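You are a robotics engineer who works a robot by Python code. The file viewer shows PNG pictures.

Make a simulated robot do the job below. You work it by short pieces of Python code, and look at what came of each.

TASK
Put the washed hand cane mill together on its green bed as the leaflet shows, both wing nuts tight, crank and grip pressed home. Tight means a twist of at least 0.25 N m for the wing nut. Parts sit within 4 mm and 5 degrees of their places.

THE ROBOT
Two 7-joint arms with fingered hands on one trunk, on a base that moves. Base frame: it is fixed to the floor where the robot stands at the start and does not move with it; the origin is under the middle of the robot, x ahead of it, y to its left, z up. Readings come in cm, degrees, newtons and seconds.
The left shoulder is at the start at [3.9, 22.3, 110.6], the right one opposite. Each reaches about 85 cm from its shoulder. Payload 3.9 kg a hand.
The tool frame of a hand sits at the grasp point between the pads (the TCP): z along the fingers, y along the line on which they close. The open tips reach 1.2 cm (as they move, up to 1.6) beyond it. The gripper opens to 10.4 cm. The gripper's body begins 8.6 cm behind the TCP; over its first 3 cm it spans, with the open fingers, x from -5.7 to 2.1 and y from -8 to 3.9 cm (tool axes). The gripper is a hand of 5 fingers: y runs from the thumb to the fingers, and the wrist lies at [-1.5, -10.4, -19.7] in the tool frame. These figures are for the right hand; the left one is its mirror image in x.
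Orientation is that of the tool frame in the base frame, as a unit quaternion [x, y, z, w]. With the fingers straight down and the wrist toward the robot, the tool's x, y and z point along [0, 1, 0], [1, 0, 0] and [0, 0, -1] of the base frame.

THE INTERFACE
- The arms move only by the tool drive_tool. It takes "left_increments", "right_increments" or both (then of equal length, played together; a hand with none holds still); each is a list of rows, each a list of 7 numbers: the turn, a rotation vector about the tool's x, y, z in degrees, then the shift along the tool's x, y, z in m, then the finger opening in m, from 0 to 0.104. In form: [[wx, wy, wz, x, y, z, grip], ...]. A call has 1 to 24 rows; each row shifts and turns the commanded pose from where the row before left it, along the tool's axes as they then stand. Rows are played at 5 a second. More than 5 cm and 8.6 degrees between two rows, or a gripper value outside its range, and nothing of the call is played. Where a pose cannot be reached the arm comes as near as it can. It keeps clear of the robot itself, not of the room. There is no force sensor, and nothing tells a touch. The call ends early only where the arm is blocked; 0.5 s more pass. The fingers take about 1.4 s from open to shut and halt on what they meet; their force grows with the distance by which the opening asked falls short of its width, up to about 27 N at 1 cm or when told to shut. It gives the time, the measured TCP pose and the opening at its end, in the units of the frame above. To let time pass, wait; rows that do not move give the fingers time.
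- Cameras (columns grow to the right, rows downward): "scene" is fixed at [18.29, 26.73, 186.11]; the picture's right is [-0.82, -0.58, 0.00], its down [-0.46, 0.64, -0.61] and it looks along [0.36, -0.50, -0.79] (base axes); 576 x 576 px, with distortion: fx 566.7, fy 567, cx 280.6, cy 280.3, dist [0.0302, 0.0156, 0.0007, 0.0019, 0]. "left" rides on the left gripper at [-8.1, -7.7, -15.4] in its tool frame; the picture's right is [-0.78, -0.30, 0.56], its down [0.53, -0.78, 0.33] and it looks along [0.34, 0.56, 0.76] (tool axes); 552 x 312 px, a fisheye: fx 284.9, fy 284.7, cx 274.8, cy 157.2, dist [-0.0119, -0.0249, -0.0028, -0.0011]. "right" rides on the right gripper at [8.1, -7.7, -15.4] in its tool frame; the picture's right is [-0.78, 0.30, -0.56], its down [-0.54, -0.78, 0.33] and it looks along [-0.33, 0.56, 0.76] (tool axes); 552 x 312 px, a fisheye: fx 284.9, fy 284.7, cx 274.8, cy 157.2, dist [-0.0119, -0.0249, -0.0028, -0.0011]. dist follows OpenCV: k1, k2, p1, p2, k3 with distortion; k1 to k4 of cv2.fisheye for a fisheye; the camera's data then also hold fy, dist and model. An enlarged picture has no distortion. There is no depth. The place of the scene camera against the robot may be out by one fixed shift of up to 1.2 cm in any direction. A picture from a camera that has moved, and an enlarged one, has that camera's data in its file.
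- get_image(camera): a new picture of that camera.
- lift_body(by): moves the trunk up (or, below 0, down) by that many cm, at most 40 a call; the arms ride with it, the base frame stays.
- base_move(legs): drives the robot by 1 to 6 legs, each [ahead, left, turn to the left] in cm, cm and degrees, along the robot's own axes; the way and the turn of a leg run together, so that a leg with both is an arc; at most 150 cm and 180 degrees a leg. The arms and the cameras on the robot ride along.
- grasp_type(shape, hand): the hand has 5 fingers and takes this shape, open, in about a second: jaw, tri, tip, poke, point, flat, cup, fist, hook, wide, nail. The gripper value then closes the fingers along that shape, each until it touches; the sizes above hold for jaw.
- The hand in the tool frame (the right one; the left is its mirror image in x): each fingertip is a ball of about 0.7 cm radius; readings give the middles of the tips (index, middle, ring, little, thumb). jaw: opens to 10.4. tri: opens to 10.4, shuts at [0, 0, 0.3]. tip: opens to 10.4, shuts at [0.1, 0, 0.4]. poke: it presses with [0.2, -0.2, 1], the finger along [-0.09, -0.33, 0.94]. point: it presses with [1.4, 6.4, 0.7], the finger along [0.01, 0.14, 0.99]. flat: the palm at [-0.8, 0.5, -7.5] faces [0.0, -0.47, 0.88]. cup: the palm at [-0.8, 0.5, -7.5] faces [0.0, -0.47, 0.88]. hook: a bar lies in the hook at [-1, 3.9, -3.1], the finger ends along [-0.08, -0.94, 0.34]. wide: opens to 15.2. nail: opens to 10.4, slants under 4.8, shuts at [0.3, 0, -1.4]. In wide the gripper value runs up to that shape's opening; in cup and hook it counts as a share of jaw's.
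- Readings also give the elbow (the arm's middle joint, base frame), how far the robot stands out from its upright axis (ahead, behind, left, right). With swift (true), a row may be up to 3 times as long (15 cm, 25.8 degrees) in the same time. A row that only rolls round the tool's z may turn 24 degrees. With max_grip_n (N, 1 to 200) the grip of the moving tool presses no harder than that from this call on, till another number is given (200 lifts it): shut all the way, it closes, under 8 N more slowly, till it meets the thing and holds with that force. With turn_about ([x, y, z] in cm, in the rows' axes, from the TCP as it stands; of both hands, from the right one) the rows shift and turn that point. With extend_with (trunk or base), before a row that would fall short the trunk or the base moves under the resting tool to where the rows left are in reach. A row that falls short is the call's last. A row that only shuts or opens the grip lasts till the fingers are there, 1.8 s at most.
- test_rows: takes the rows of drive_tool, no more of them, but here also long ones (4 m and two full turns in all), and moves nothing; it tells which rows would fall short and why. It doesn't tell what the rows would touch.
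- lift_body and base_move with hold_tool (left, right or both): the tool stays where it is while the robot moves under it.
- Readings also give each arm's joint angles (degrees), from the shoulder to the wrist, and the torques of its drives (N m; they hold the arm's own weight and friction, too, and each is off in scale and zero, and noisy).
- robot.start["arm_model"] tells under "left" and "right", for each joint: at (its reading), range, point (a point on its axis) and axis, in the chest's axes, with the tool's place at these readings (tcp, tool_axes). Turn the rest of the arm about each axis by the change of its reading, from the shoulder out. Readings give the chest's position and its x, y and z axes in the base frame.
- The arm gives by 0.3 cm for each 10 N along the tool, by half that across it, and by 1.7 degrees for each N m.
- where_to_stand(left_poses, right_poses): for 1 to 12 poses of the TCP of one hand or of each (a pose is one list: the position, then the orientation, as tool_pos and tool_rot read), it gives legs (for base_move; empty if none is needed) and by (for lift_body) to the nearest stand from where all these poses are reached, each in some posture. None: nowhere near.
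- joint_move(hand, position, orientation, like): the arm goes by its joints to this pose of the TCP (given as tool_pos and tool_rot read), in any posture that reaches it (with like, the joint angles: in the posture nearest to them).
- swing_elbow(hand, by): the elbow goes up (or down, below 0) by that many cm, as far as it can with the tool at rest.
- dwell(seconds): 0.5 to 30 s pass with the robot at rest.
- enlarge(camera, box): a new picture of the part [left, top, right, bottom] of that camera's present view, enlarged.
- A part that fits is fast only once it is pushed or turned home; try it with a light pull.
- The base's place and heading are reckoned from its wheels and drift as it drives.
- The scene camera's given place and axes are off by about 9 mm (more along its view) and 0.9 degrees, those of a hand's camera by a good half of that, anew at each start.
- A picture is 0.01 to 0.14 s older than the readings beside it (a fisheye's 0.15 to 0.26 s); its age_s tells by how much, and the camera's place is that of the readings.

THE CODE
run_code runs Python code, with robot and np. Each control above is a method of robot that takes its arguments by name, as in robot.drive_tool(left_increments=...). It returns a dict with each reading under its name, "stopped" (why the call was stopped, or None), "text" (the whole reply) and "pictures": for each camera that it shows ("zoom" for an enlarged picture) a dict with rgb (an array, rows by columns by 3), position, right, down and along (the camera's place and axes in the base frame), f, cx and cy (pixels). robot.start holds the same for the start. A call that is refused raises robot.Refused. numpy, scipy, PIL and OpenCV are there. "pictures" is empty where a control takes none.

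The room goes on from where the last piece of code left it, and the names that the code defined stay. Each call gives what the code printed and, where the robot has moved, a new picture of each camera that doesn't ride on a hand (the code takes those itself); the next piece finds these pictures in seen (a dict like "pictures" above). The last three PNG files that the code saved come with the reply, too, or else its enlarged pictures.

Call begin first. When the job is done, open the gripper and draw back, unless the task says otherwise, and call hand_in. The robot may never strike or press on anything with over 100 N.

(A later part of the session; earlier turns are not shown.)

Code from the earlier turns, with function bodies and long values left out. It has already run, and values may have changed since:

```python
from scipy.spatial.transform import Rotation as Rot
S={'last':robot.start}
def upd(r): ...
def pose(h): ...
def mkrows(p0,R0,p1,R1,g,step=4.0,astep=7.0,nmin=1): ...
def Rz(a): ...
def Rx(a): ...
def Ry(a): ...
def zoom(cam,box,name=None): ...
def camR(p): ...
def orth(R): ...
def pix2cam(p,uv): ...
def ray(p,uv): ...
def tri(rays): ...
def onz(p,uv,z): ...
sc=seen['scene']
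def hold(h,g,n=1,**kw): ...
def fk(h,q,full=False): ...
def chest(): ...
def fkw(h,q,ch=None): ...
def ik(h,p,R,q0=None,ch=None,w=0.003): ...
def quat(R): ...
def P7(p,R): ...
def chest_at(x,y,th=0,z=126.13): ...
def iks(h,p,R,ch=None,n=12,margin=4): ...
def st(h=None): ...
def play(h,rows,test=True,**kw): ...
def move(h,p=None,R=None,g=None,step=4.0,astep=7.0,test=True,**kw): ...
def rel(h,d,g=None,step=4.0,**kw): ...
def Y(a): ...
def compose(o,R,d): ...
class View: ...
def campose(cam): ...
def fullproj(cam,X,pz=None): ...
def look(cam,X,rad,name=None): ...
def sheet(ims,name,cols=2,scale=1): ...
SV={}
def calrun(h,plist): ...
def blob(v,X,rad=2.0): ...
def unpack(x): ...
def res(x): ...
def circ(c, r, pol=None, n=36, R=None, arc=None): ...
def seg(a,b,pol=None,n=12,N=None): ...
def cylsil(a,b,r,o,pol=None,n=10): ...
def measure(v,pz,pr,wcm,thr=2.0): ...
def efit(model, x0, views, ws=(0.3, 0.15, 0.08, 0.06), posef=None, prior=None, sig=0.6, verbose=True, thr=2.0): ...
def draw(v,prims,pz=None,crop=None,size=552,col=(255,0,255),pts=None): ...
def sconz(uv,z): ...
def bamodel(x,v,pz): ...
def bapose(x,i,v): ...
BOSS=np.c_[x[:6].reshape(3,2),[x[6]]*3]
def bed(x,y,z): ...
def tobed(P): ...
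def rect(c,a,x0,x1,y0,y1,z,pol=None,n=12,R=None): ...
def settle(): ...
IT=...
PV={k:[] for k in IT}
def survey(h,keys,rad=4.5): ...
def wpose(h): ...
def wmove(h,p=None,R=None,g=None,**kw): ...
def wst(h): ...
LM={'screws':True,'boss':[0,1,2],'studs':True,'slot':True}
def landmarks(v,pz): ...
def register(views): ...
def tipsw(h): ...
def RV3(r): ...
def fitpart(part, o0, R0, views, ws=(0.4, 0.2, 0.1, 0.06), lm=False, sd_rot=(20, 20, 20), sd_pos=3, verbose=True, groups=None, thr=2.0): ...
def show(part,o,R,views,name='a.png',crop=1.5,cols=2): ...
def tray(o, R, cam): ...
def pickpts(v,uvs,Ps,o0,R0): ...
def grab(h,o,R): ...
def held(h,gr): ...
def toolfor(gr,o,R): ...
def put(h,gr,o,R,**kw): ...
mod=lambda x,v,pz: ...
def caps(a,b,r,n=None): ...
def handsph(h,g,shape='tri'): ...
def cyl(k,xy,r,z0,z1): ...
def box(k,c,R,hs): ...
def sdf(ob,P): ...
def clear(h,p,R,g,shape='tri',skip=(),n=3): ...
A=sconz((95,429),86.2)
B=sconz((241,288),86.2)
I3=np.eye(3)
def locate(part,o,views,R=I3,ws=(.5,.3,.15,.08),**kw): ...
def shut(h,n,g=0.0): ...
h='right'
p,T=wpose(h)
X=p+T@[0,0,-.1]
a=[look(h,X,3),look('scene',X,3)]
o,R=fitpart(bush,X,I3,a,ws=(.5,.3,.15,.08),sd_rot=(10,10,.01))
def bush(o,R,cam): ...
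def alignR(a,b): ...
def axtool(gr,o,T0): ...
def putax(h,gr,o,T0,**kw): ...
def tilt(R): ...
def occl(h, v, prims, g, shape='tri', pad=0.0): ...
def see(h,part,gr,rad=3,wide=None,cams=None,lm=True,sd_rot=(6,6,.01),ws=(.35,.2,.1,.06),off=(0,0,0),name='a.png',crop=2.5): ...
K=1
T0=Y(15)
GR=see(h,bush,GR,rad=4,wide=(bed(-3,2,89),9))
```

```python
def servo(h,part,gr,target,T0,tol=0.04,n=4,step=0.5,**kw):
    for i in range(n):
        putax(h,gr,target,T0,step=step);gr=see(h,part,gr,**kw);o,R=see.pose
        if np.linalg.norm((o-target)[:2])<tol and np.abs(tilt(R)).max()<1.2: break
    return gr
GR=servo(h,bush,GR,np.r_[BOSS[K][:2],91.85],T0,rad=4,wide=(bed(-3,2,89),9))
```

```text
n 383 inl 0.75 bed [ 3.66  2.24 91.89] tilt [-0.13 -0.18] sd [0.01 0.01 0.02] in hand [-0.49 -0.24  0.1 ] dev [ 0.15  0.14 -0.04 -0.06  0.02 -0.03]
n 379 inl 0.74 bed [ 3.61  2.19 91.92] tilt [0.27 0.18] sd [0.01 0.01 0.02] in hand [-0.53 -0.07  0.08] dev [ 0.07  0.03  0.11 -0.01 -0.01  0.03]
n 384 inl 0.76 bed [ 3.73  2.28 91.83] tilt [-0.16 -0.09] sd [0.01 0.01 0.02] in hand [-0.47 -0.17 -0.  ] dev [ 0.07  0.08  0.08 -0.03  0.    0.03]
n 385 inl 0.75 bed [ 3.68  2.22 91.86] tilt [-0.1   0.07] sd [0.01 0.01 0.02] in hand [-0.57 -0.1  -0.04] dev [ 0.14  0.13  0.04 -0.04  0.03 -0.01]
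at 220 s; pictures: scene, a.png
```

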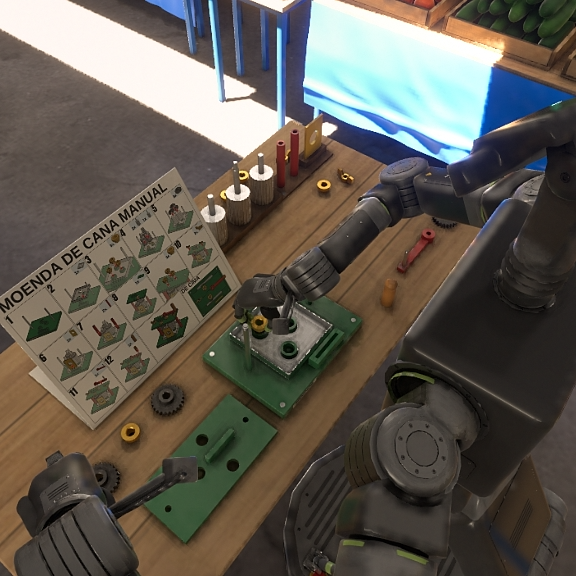

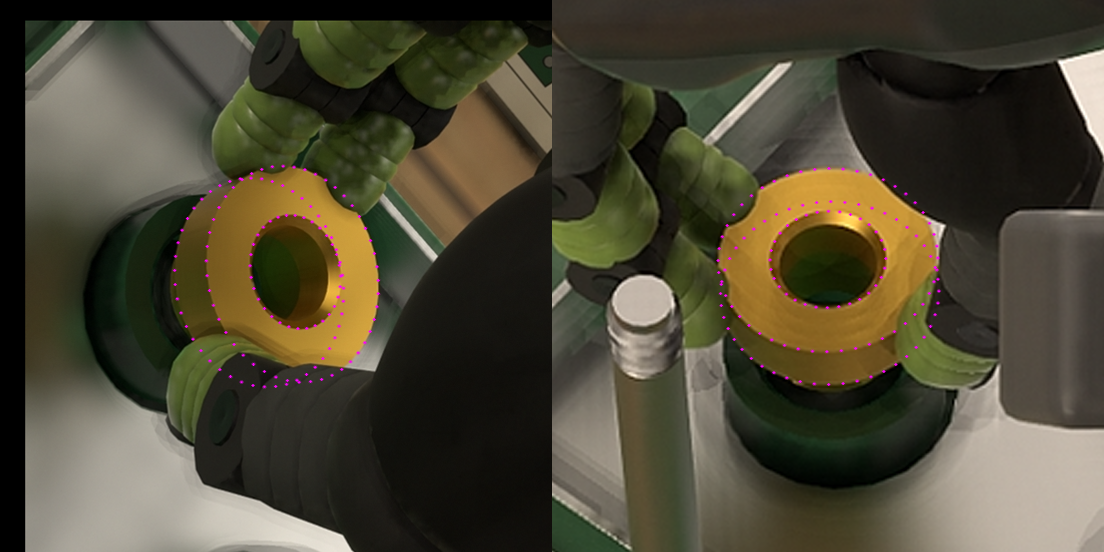

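```python
kw=dict(rad=4,wide=(bed(-3,2,89),9))
putax(h,GR,np.r_[BOSS[K][:2],91.0],T0,step=0.25);GR=see(h,bush,GR,**kw)
if see.pose[0][2]<91.2:
    putax(h,GR,np.r_[see.pose[0][:2],90.25],T0,step=0.25);GR=see(h,bush,GR,**kw)
```

```text
n 374 inl 0.77 bed [ 3.72  2.23 91.02] tilt [-0.18 -0.  ] sd [0.01 0.01 0.02] in hand [-0.54 -0.16 -0.02] dev [ 0.09  0.03  0.05 -0.05  0.03  0.02]
n 384 inl 0.70 bed [ 3.75  2.15 90.27] tilt [ 0.11 -0.03] sd [0.01 0.01 0.02] in hand [-0.65 -0.14  0.14] dev [ 0.07  0.09  0.22 -0.01 -0.06 -0.05]
at 224 s; pictures: scene, a.png
```

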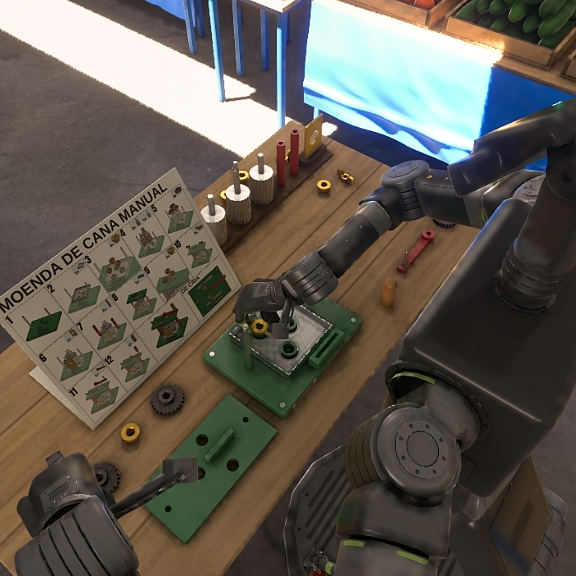

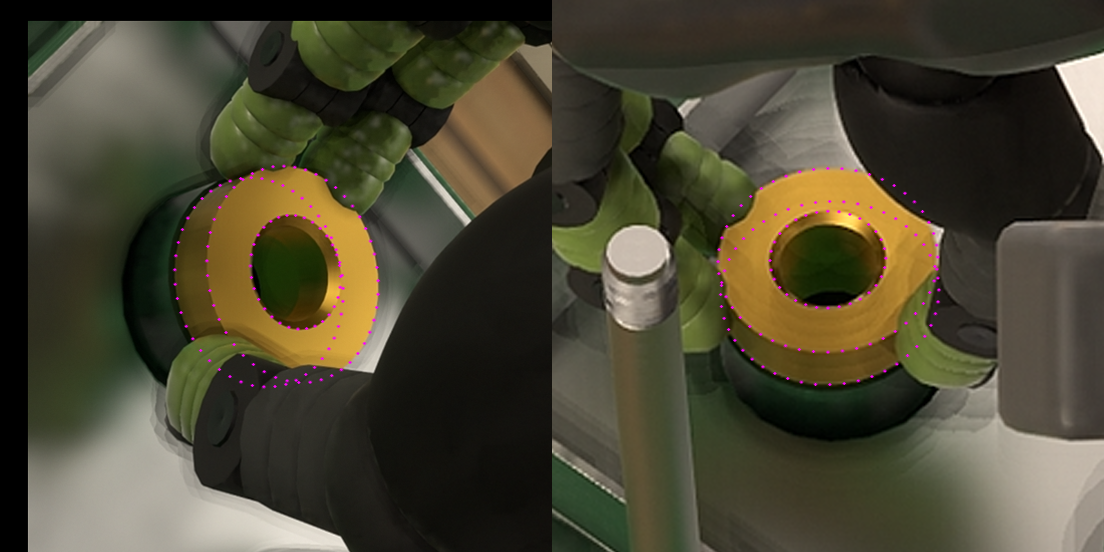

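```python
def release(h,g,up=3,z=108):
    hold(h,g,3);rel(h,[0,0,up],step=1.0);p,T=wpose(h);wmove(h,[p[0],p[1],z],step=3)
release(h,0.046)
LM['boss']=[0,2]
BUSHP={}
def pickbush(h,X,yaw,n=10,g=0.05,cams=None):
    X=np.array(X,float);wmove(h,X+[0,0,3.5],Y(yaw),g);settle()
    a=[look(c,X,3) for c in (cams or [h,'scene'])];o,R=locate(bush,X,a);im=[draw(v,bush(o,R,0),crop=2.5) for v in a]
    assert efit.inl>0.6 and np.linalg.norm(o-X)<1
    wmove(h,[o[0],o[1],X[2]+0.9],Y(yaw),step=1.0);wmove(h,[o[0],o[1],X[2]-0.08],Y(yaw),step=0.5);wst(h)
    shut(h,n);rel(h,[0,0,4],step=1.0)
    gr=see(h,bush,(np.array([0,0,-.1]),wpose(h)[1].T),lm=False,ws=(.6,.35,.2,.1,.06),cams=cams)
    return gr
wmove(h,[60,-50,108],Y(30));wmove(h,[58.5,-70,100],Y(20))
GR=pickbush(h,[58.5,-73.2,88.08],20)
```

```text
fit n 206 inl 0.98 med px 0.13
 part [ 58.45 -72.86  88.23] ypr [ 0. -0. -0.] sd [0.04 0.05 0.05 0.01 0.01 0.01]
right W [ 58.54 -72.75  87.98] ypr [20.17  0.    0.  ] w 4.89 q [ 36.  86. -68.  88. 114. -25. -39.] el [ 24. -77. 124.]
grip 2.25 [[0.77, 1.89, 0.44], [-0.95, 1.81, 0.53], [-2.48, -0.69, -6.24], [-3.58, -0.78, -6.82], [0.04, -2.29, 0.29]]
n 198 inl 0.84 bed [  4.88 -48.95  92.22] tilt [ 0.72 -0.56] sd [0.04 0.05 0.05] in hand [ 0.09 -0.25 -0.18] dev [ 0.04  0.08 -0.05 -0.02  0.01  0.  ]
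at 241 s; pictures: scene, a.png
```

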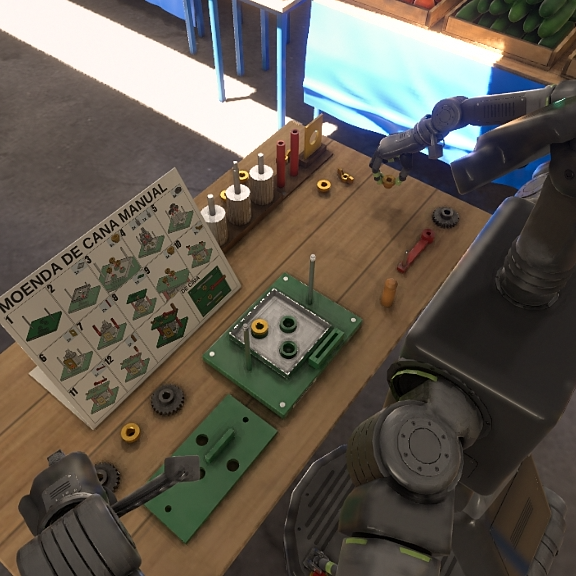

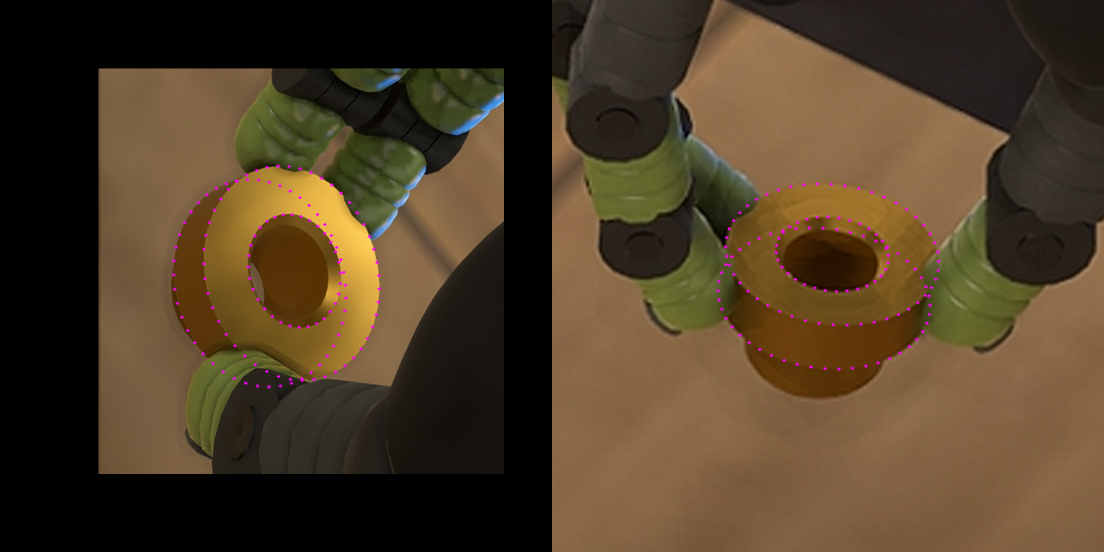

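```python
wmove(h,[58,-68,102],Y(20));wmove(h,[58,-48,108],Y(15))
K=2;T0=Y(6)
putax(h,GR,[*BOSS[K][:2],107.5],T0)
putax(h,GR,[*BOSS[K][:2],97],T0,step=2)
putax(h,GR,[*BOSS[K][:2],92.8],T0,step=1)
kw=dict(rad=4,wide=(bed(-3,0,89),9))
GR=see(h,bush,GR,**kw)
GR=servo(h,bush,GR,np.r_[BOSS[K][:2],91.8],T0,**kw)
sheet([draw(v,landmarks(v,v.pose())) for v in see.views],'b.png',3)
```

```text
n 452 inl 0.79 bed [ 0.11 -2.66 92.69] tilt [ 0.21 -0.85] sd [0.01 0.01 0.02] in hand [-0.02 -0.13  0.08] dev [0.07 0.05 0.09 0.08 0.04 0.04]
n 442 inl 0.84 bed [-0.   -2.56 91.89] tilt [ 0.11 -0.03] sd [0.01 0.01 0.02] in hand [ 0.   -0.11 -0.02] dev [0.04 0.04 0.09 0.03 0.04 0.05]
n 428 inl 0.87 bed [-0.04 -2.47 91.82] tilt [0.09 0.04] sd [0.01 0.01 0.02] in hand [-0.03 -0.17  0.01] dev [-0.02  0.04  0.16 -0.03  0.03  0.09]
n 439 inl 0.87 bed [ 0.04 -2.54 91.86] tilt [0.06 0.1 ] sd [0.01 0.01 0.02] in hand [ 0.07 -0.12 -0.  ] dev [ 0.11  0.16  0.14 -0.    0.04  0.04]
n 432 inl 0.87 bed [-0.03 -2.53 91.71] tilt [-0.24 -0.06] sd [0.01 0.01 0.02] in hand [ 0.05 -0.2  -0.14] dev [-0.05  0.08  0.19  0.02 -0.04 -0.02]
at 256 s; pictures: scene, a.png, b.png
```

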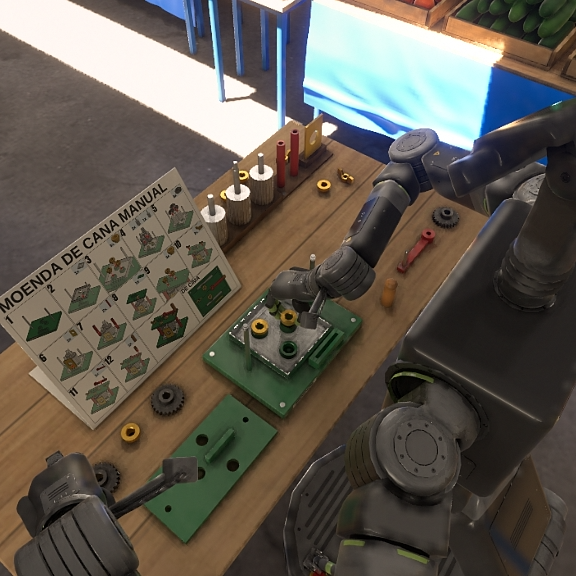

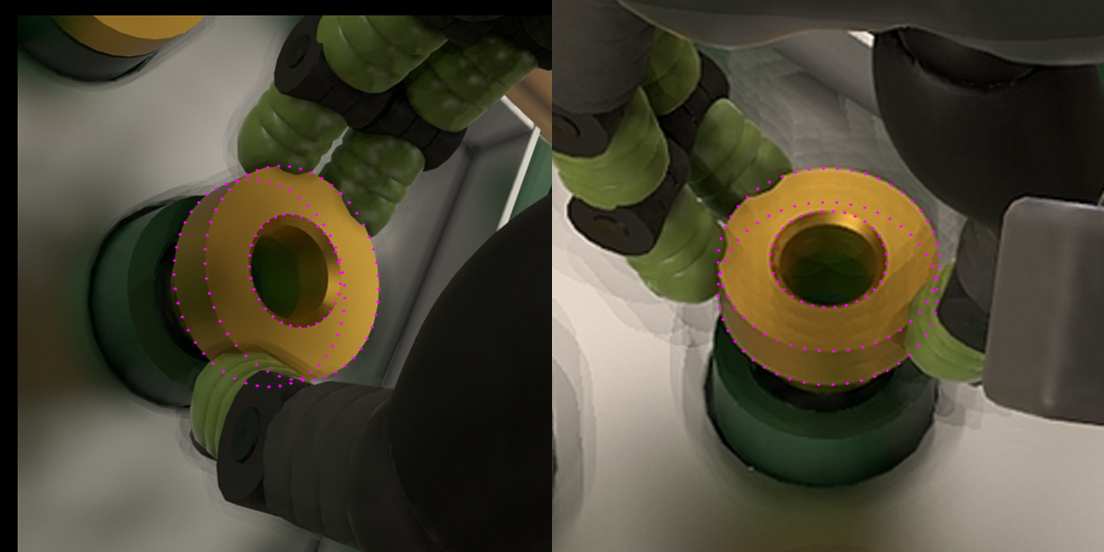

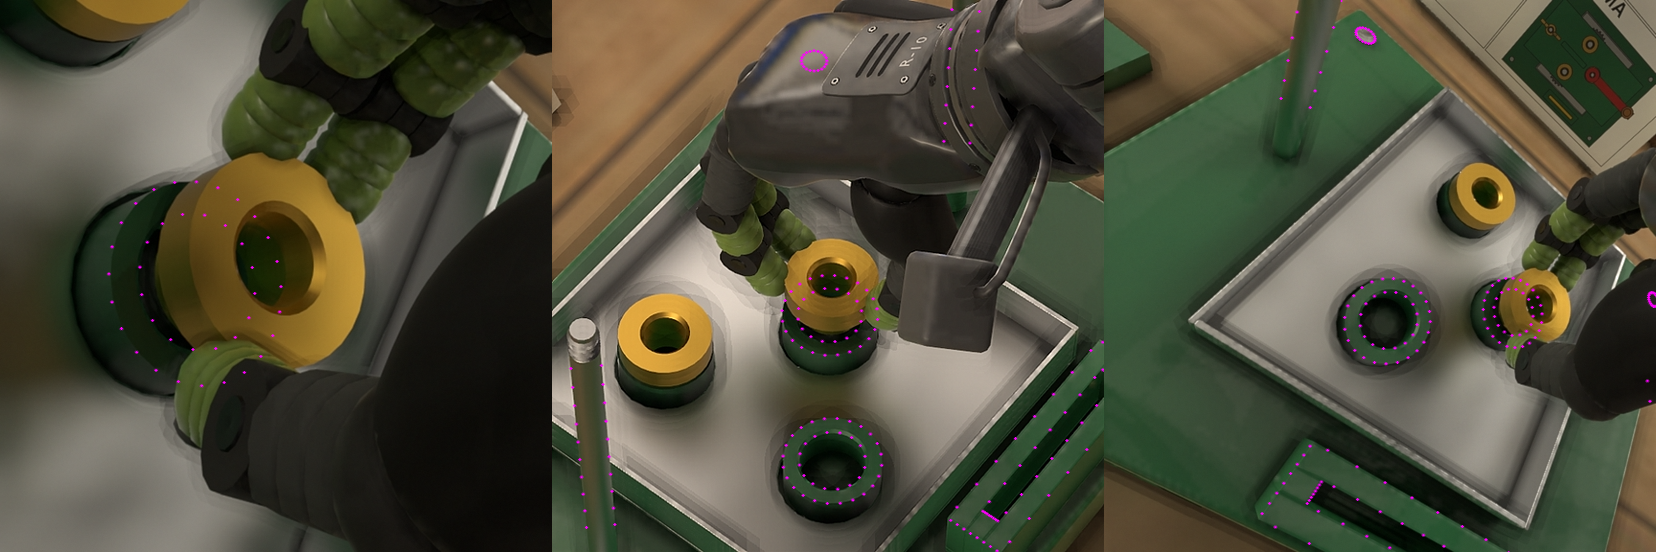

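```python
def insert(h,part,gr,xy,zs,T0,tol=0.2,**kw):
    for i,z in enumerate(zs):
        tgt=np.r_[xy[:2],z] if i==0 else np.r_[0.5*(see.pose[0][:2]+xy[:2]),z]
        putax(h,gr,tgt,T0,step=0.25);gr=see(h,part,gr,**kw)
        if see.pose[0][2]>z+tol or np.abs(tilt(see.pose[1])).max()>3: print('BLOCKED?');return gr,False
    return gr,True
GR,ok=insert(h,bush,GR,BOSS[K],[91.0,90.25],T0,**kw)
if ok:
    release(h,0.046,z=107.5);wmove(h,[60,-48,110],Y(30))
```

```text
n 430 inl 0.85 bed [ 0.05 -2.47 91.03] tilt [0.04 0.28] sd [0.01 0.01 0.02] in hand [ 0.07 -0.21 -0.04] dev [ 0.02  0.11  0.14  0.02 -0.05  0.04]
n 471 inl 0.78 bed [ 0.01 -2.48 90.3 ] tilt [ 0.3  -0.31] sd [0.01 0.01 0.02] in hand [ 0.07  0.   -0.08] dev [ 0.05  0.08  0.05  0.   -0.08  0.15]
at 266 s; pictures: scene, a.png
```

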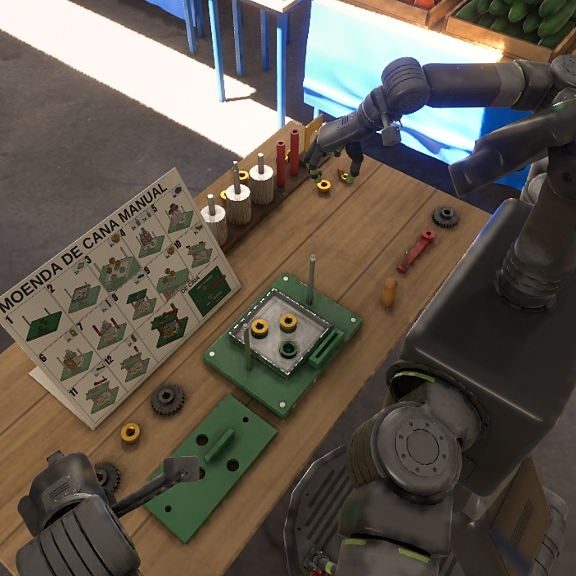

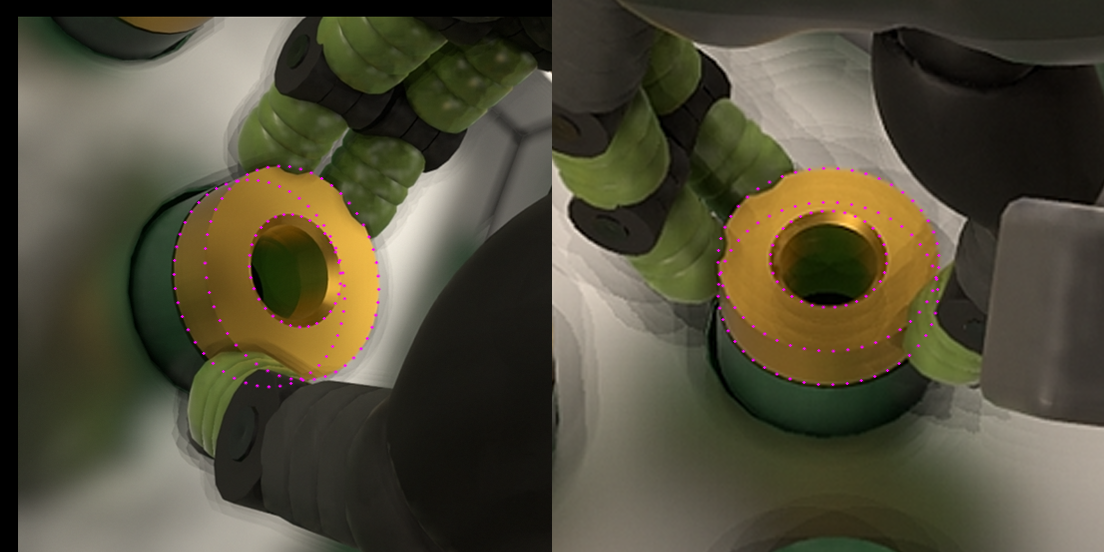

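```python
def scray(uv):
    o,R=campose('scene');return ray({**sc,'position':o,'right':R[:,0],'down':R[:,1],'along':R[:,2]},uv)
e=(A-B)/np.linalg.norm(A-B);o,d=scray((175,167));TR=o+d*((B-o)@e)/(d@e);print('leaflet top right',TR)
u=(TR-B)/np.linalg.norm(TR-B);box('leaflet',(A+TR)/2,np.c_[e,u,np.cross(e,u)],[np.linalg.norm(A-B)/2,np.linalg.norm(TR-B)/2,.3])
def gearhub(o,R,cam): return [circ(o,1.4,('L',1),48,R),circ(o,0.83,('L',-1),32,R)]
for k,key,part,z,X in [('bushL','gl2',bush,88.1,sconz((130,432),88.1)),('gearL1','gl1',gearhub,88.4,sconz((99,477),88.4)),('gearL2','gl2',gearhub,88.4,sconz((166,396),88.4))]:
    v=SV[key];x=efit(lambda x,v,pz:part(np.array([*x,z]),I3,0),X[:2],[v],ws=(.5,.3,.15,.08));IT[k]=np.r_[x,z];print(k,IT[k])
for yaw in (0,-20,-40,-60): print(yaw,clear('left',IT['bushL'],Y(yaw),5),clear('left',IT['gearL1'],Y(yaw),5),clear('left',IT['gearL2'],Y(yaw),5),clear('left',[*BOSS[0][:2],90.1],Y(yaw),5,n=2))
```

```text
leaflet top right [ 84.47 -29.68 112.86]
fit n 101 inl 0.95 med px 0.15
bushL [64.49  9.08 88.1 ]
fit n 69 inl 0.97 med px 0.15
gearL1 [62.82 18.06 88.4 ]
fit n 73 inl 1.00 med px 0.08
gearL2 [64.08  0.1  88.4 ]
0 [(1.9, 'leaflet', (-1.0, 4.0, -1.0)), (11.1, 'stud0', (-9.0, -9.0, -17.0)), (31.1, 'stud1', (-9.0, -9.0, -17.0))] [(5.9, 'leaflet', (-1.0, 4.0, -1.0)), (20.1, 'stud0', (-9.0, -9.0, -17.0)), (40.0, 'stud1', (-9.0, -9.0, -17.0))] [(2.2, 'leaflet', (-1.0, 4.0, -1.0)), (2.4, 'stud0', (-9.0, -9.0, -17.0)), (22.1, 'stud1', (-9.0, -9.0, -17.0))] [(1.9, 'stud0', (4.0, 2.0, -9.0)), (9.8, 'stud1', (-0.0, 2.0, -9.0))]
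-20 [(1.9, 'leaflet', (1.0, 4.0, -1.0)), (14.8, 'stud0', (-9.0, -9.0, -17.0)), (34.7, 'stud1', (-9.0, -9.0, -17.0))] [(5.3, 'leaflet', (-1.0, 4.0, -1.0)), (23.9, 'stud0', (-9.0, -9.0, -17.0)), (43.8, 'stud1', (-9.0, -9.0, -17.0))] [(2.1, 'leaflet', (1.0, 4.0, -1.0)), (6.0, 'stud0', (-8.0, -8.0, -16.0)), (25.8, 'stud1', (-9.0, -9.0, -17.0))] [(2.5, 'stud0', (4.0, 2.0, -9.0)), (8.7, 'stud1', (-1.0, 4.0, -1.0))]
-40 [(2.3, 'leaflet', (1.0, 4.0, -1.0)), (18.9, 'stud0', (-8.0, -8.0, -16.0)), (38.8, 'stud1', (-8.0, -8.0, -16.0))] [(5.3, 'leaflet', (1.0, 4.0, -1.0)), (28.1, 'stud0', (-8.0, -8.0, -16.0)), (47.9, 'stud1', (-8.0, -8.0, -16.0))] [(2.6, 'leaflet', (1.0, 4.0, -1.0)), (10.2, 'stud0', (-8.0, -8.0, -16.0)), (29.9, 'stud1', (-8.0, -8.0, -16.0))] [(2.6, 'stud0', (4.0, -1.0, -11.0)), (7.3, 'stud1', (-1.0, 5.0, -4.0))]
-60 [(3.0, 'leaflet', (4.0, 2.0, -4.0)), (20.1, 'stud0', (-1.0, 5.0, -4.0)), (38.7, 'stud1', (-1.0, 5.0, -4.0))] [(5.4, 'leaflet', (1.0, 4.0, -1.0)), (27.5, 'stud0', (-1.0, 5.0, -4.0)), (47.0, 'stud1', (-1.0, 5.0, -4.0))] [(3.3, 'leaflet', (4.0, 2.0, -4.0)), (12.8, 'stud0', (-1.0, 4.0, -1.0)), (30.1, 'stud1', (-1.0, 5.0, -4.0))] [(1.8, 'stud0', (3.0, -4.0, -13.0)), (6.6, 'stud1', (-1.0, 5.0, -4.0))]
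at 266 s; pictures: none, as the robot has not moved
```

```python
wmove('right',[58,-45,104],Y(88),0.02)
h='left'
wmove(h,[56,14,108],Y(-30),0.05);wmove(h,[64,9.3,98],Y(-30))
GR=pickbush(h,IT['bushL'],-30)
```

```text
fit n 137 inl 0.78 med px 0.21
 part [64.57  9.13 88.02] ypr [ 0.  0. -0.] sd [0.04 0.04 0.06 0.01 0.01 0.01]
left W [64.48  8.94 88.06] ypr [-30.44   0.38  -0.44] w 5.0 q [  76.   69. -106.  103.   68.  -27.   14.] el [ 34.  30. 122.]
grip 2.71 [[-0.88, 1.89, 0.39], [0.85, 1.94, 0.34], [2.54, -0.66, -6.14], [3.57, -0.82, -6.71], [-0.03, -2.24, 0.31]]
n 111 inl 0.63 bed [ 8.9  33.08 92.12] tilt [1.24 0.06] sd [0.04 0.04 0.06] in hand [ 0.04 -0.03  0.  ] dev [ 0.03 -0.24 -0.02  0.08  0.01 -0.  ]
at 280 s; pictures: scene, a.png
```

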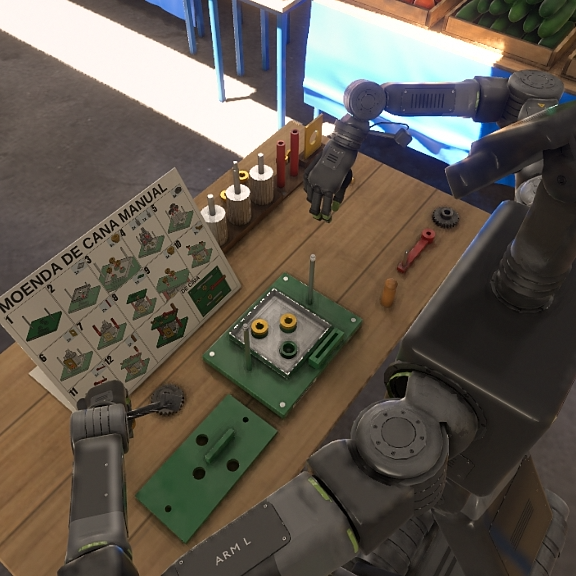

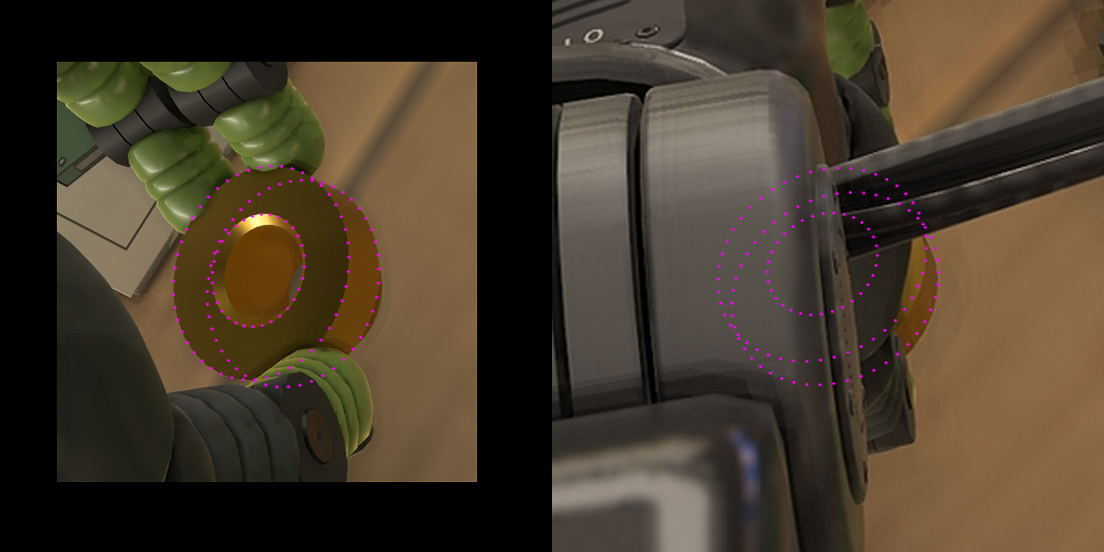

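```python
def bush(o,R,cam):
    return [circ(o,1.65,None,48,R),circ(o,0.87,None,32,R),circ(o-R[:,2]*.9,1.65,None,48,R,arc='near')]
LM['boss']=[0];LM['bush']={}
_lm0=landmarks
def landmarks(v,pz):
    pr=_lm0(v,pz)
    for k,o in LM.get('bush',{}).items(): pr+=[circ(o,1.65,None,24)]
    for f in LM.get('extra',[]): pr+=f(v,pz)
    return pr
wmove(h,[58,2,108],Y(-35))
K=0;T0=Y(-32)
putax(h,GR,[*BOSS[K][:2],107.5],T0)
putax(h,GR,[*BOSS[K][:2],97],T0,step=2)
putax(h,GR,[*BOSS[K][:2],92.8],T0,step=1)
kw=dict(rad=4,wide=(bed(-4,0,89),10),cams=['left','right'])
GR=see(h,bush,GR,**kw)
GR=servo(h,bush,GR,np.r_[BOSS[K][:2],91.8],T0,tol=0.05,**kw)
sheet([draw(v,landmarks(v,v.pose())) for v in see.views],'b.png',4,0.7)
```

```text
n 593 inl 0.77 bed [-3.81  2.4  92.71] tilt [-0.33  0.45] sd [0.   0.   0.01] in hand [-0.02  0.04 -0.05] dev [ 0.01 -0.1  -0.    0.02 -0.02  0.04]
n 562 inl 0.79 bed [-3.69  2.22 91.81] tilt [-0.2  0.4] sd [0.   0.   0.01] in hand [-0.03  0.04 -0.06] dev [ 0.13 -0.19  0.16  0.02  0.03  0.04]
at 289 s; pictures: scene, a.png, b.png
```

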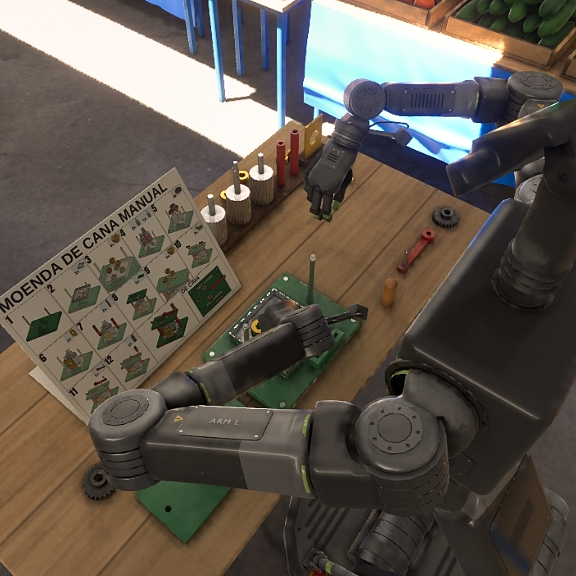

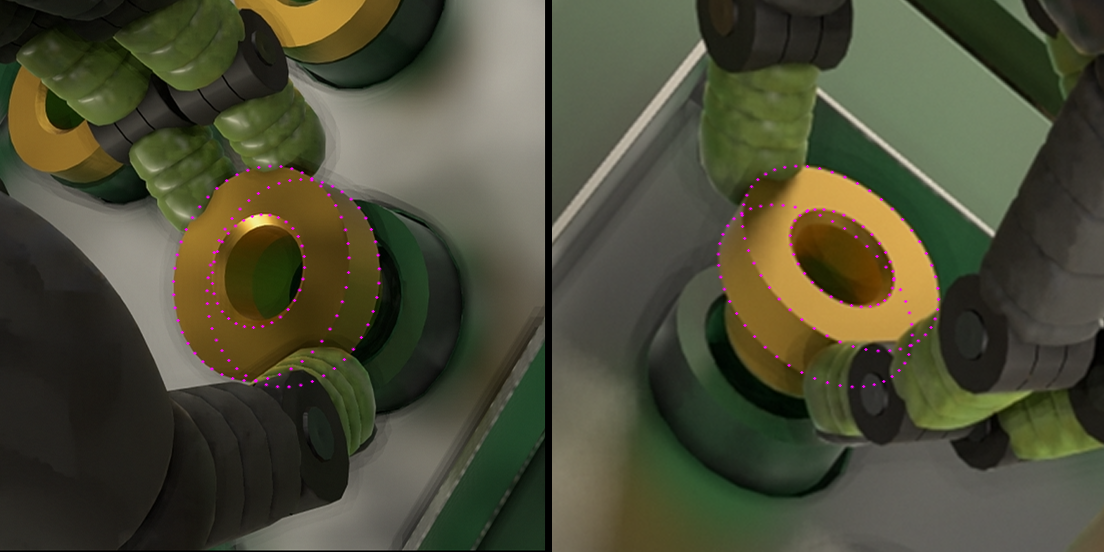

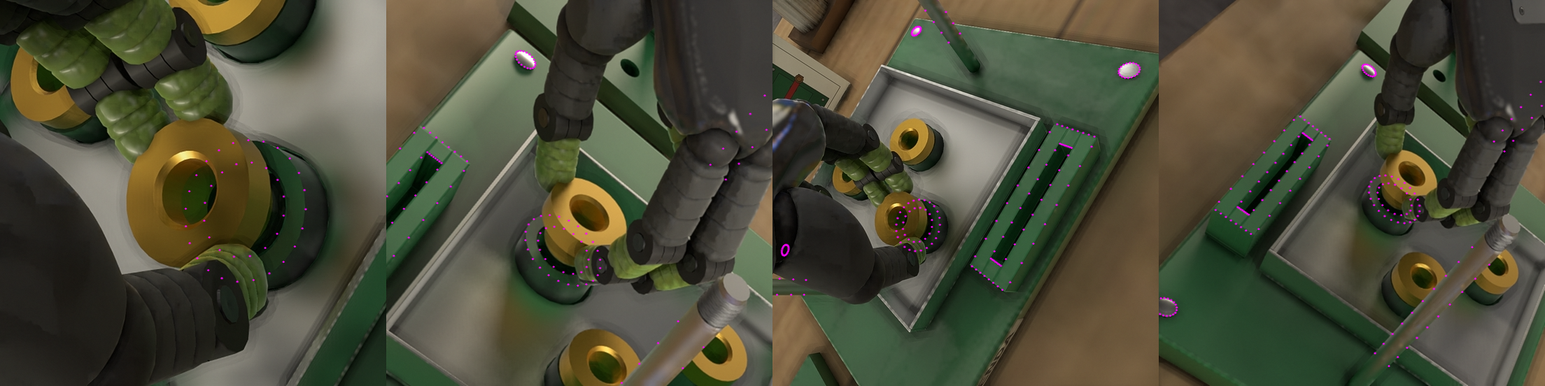

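```python
GR,ok=insert(h,bush,GR,BOSS[K],[91.0,90.25],T0,**kw)
if ok:
    release(h,0.046,z=108);wmove(h,[52,5,110],Y(-35));wmove(h,[46,20,112],Y(-25))
    LM['boss']=[];settle()
    a=[look('scene',bed(0,0,90),7),look('right',bed(0,0,90),7),look('right',bed(0,0,90),14)]
    LB={}
    for k in range(3):
        o,R=fitpart(bush,np.r_[BOSS[k][:2],90.27],I3,a,ws=(.2,.1,.06),lm=True,sd_rot=(3,3,.01));LB[k]=o;print(o-BOSS[k])
    LM['bush']=dict(LB)
    sheet([draw(v,landmarks(v,v.pose())) for v in a],'a.png',3)
```

```text
n 533 inl 0.80 bed [-3.71  2.09 90.99] tilt [-1.23 -2.33] sd [0.   0.   0.01] in hand [ 0.04  0.04 -0.12] dev [ 0.09 -0.08 -0.02 -0.01  0.02  0.01]
n 544 inl 0.75 bed [-3.64  2.19 90.29] tilt [ 0.06 -0.05] sd [0.   0.   0.01] in hand [ 0.05 -0.06  0.  ] dev [ 0.03 -0.17  0.01  0.03 -0.02  0.05]
NOT PLAYED: left hand would fall short: row 3 (row 3: joint 4 at its end (1 is at the shoulder); short by 1.0 cm and 0.0 degrees; another posture of the arm reaches the last pose; with extend_with the robot looks for a place from which the rows are in reach)
left fingertips at the last pose, as now bent (base frame): [[54.2, 2.5, 109.5], [55.1, 3.9, 109.5], [53.1, 7.4, 115.4], [53.7, 8.5, 116.1], [49.7, 6.8, 109.6]]
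Traceback (most recent call last):
  File "code50", line 4, in <module>
    release(h,0.046,z=108);wmove(h,[52,5,110],Y(-35));wmove(h,[46,20,112],Y(-25))
                           ~~~~~^^^^^^^^^^^^^^^^^^^^^
  File "code29", line 5, in wmove
    return move(h,None if p is None else ODO[0].T@(np.array(p,float)-ODO[1]),None if R is None else ODO[0].T@R,g,**kw)
  File "code14", line 20, in move
    return play(h,mkrows(p0,R0,p0 if p is None else np.array(p,float),R0 if R is None else R,G[h] if g is None else g,step,astep),test,**kw)
  File "code14", line 13, in play
    print('NOT PLAYED:',t); raise RuntimeError('unreachable')
                            ^^^^^^^^^^^^^^^^^^^^^^^^^^^^^^^^^
RuntimeError: unreachable
at 297 s; pictures: scene, a.png
```

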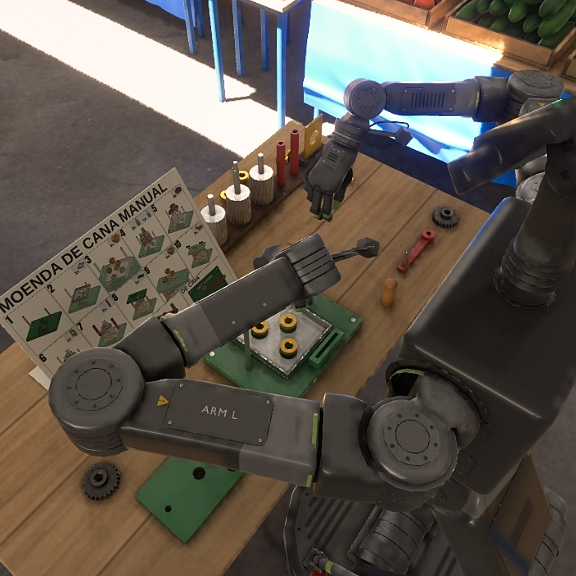

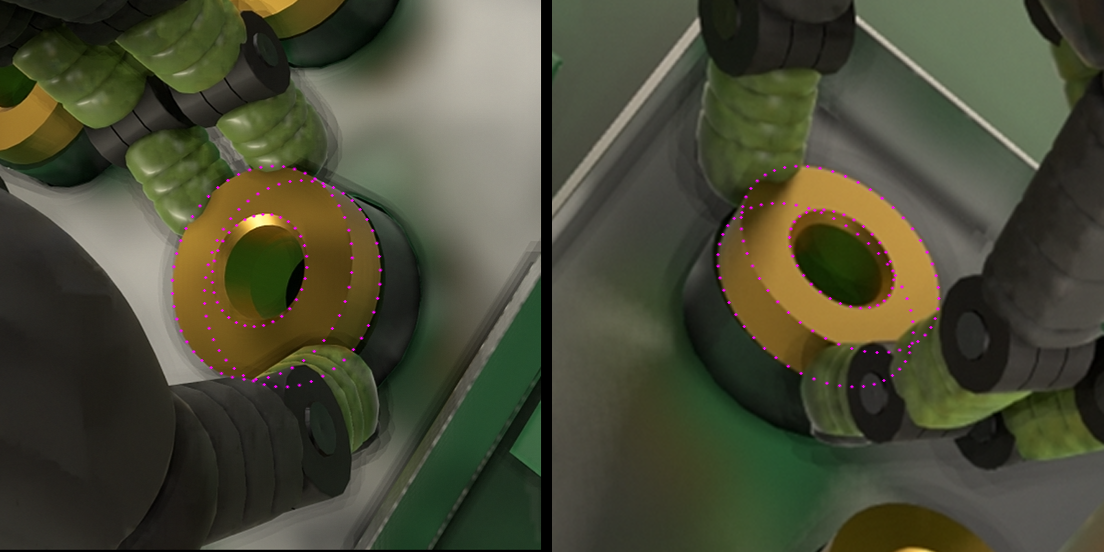

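```python
wmove(h,[60,0,110],Y(-35));wmove(h,[52,22,112],Y(-25))
LM['boss']=[];settle()
a=[look('scene',bed(0,0,90),7),look('right',bed(0,0,90),7),look('right',bed(0,0,90),14)]
LB={}
for k in range(3):
    o,R=fitpart(bush,np.r_[BOSS[k][:2],90.27],I3,a,ws=(.2,.1,.06),lm=True,sd_rot=(3,3,.01));LB[k]=o;print(o-BOSS[k])
LM['bush']=dict(LB)
sheet([draw(v,landmarks(v,v.pose())) for v in a],'a.png',3)
```

```text
fit n 578 inl 0.97 med px 0.17
 part [ 51.17 -21.44  90.3 ] ypr [ 0.   -0.03 -0.06] sd [0.   0.   0.01 0.13 0.18 0.01]
[ 0.03 -0.04  0.92]
fit n 535 inl 0.90 med px 0.19
 part [ 58.57 -21.67  90.31] ypr [-0.   -0.03  0.12] sd [0.   0.   0.01 0.17 0.25 0.01]
[ 0.02 -0.06  0.93]
fit n 566 inl 0.93 med px 0.20
 part [ 54.74 -26.19  90.31] ypr [ 0.   -0.13 -0.12] sd [0.   0.   0.01 0.15 0.21 0.01]
[0.02 0.02 0.93]
at 303 s; pictures: scene, a.png
```

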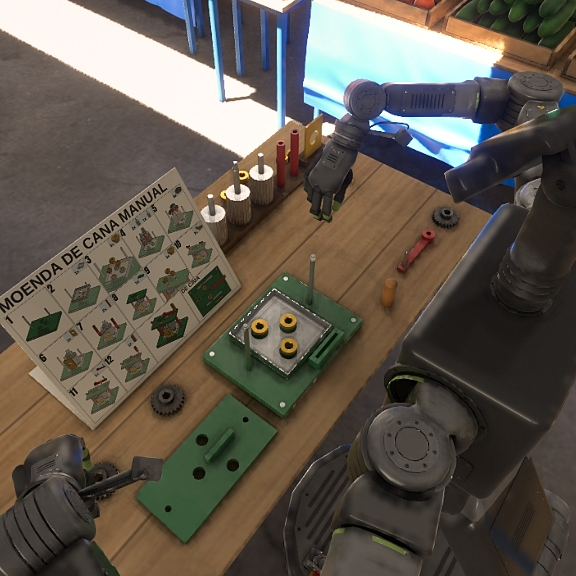

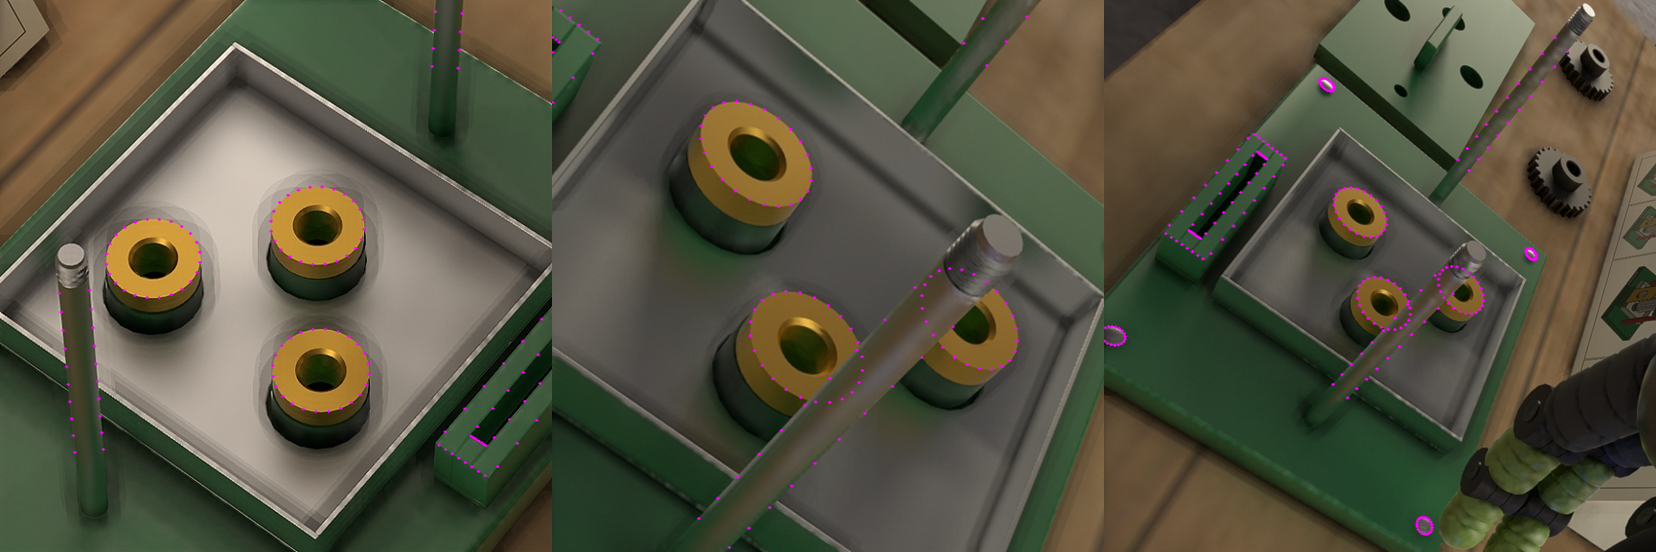

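```python
h='right'
IT.update({'r1':sconz((213,214),97),'r2':sconz((238,192),97),'r3':sconz((261,172),97),'s1':sconz((281,143),100.5),'s2':sconz((295,131),100.5),'fp':sconz((313,135),93)})
for k in ['r1','r2','r3','s1','s2','fp']: PV[k]=[];print(k,IT[k])
wmove(h,[62,-50,108],Y(20),0.104);wmove(h,[66,-50,106],Y(-5)@Rx(-15));wst(h)
a=survey(h,['r1','r2','r3'],7.5)
wmove(h,[66,-64,106],Y(25)@Rx(-15));wst(h)
b=survey(h,['r1','r2','r3'],7.5)
sheet(a+b,'a.png',3)
```

```text
r1 [ 81.72 -35.41  97.  ]
r2 [ 81.66 -44.04  97.  ]
r3 [ 81.55 -52.45  97.  ]
s1 [ 81.41 -60.15 100.5 ]
s2 [ 81.35 -65.74 100.5 ]
fp [ 82.2  -75.24  93.  ]
right W [ 66.26 -50.   106.11] ypr [ -4.69 -15.13  -0.04] w 10.15 q [ 71.  71. -76. 129.  34. -68.  71.] el [ 33. -75. 123.]
right W [ 65.95 -64.28 105.76] ypr [ 25.18 -15.08   0.04] w 10.15 q [ 69.  89. -76. 102. 106. -33. -23.] el [ 23. -77. 126.]
at 310 s; pictures: scene, a.png
```

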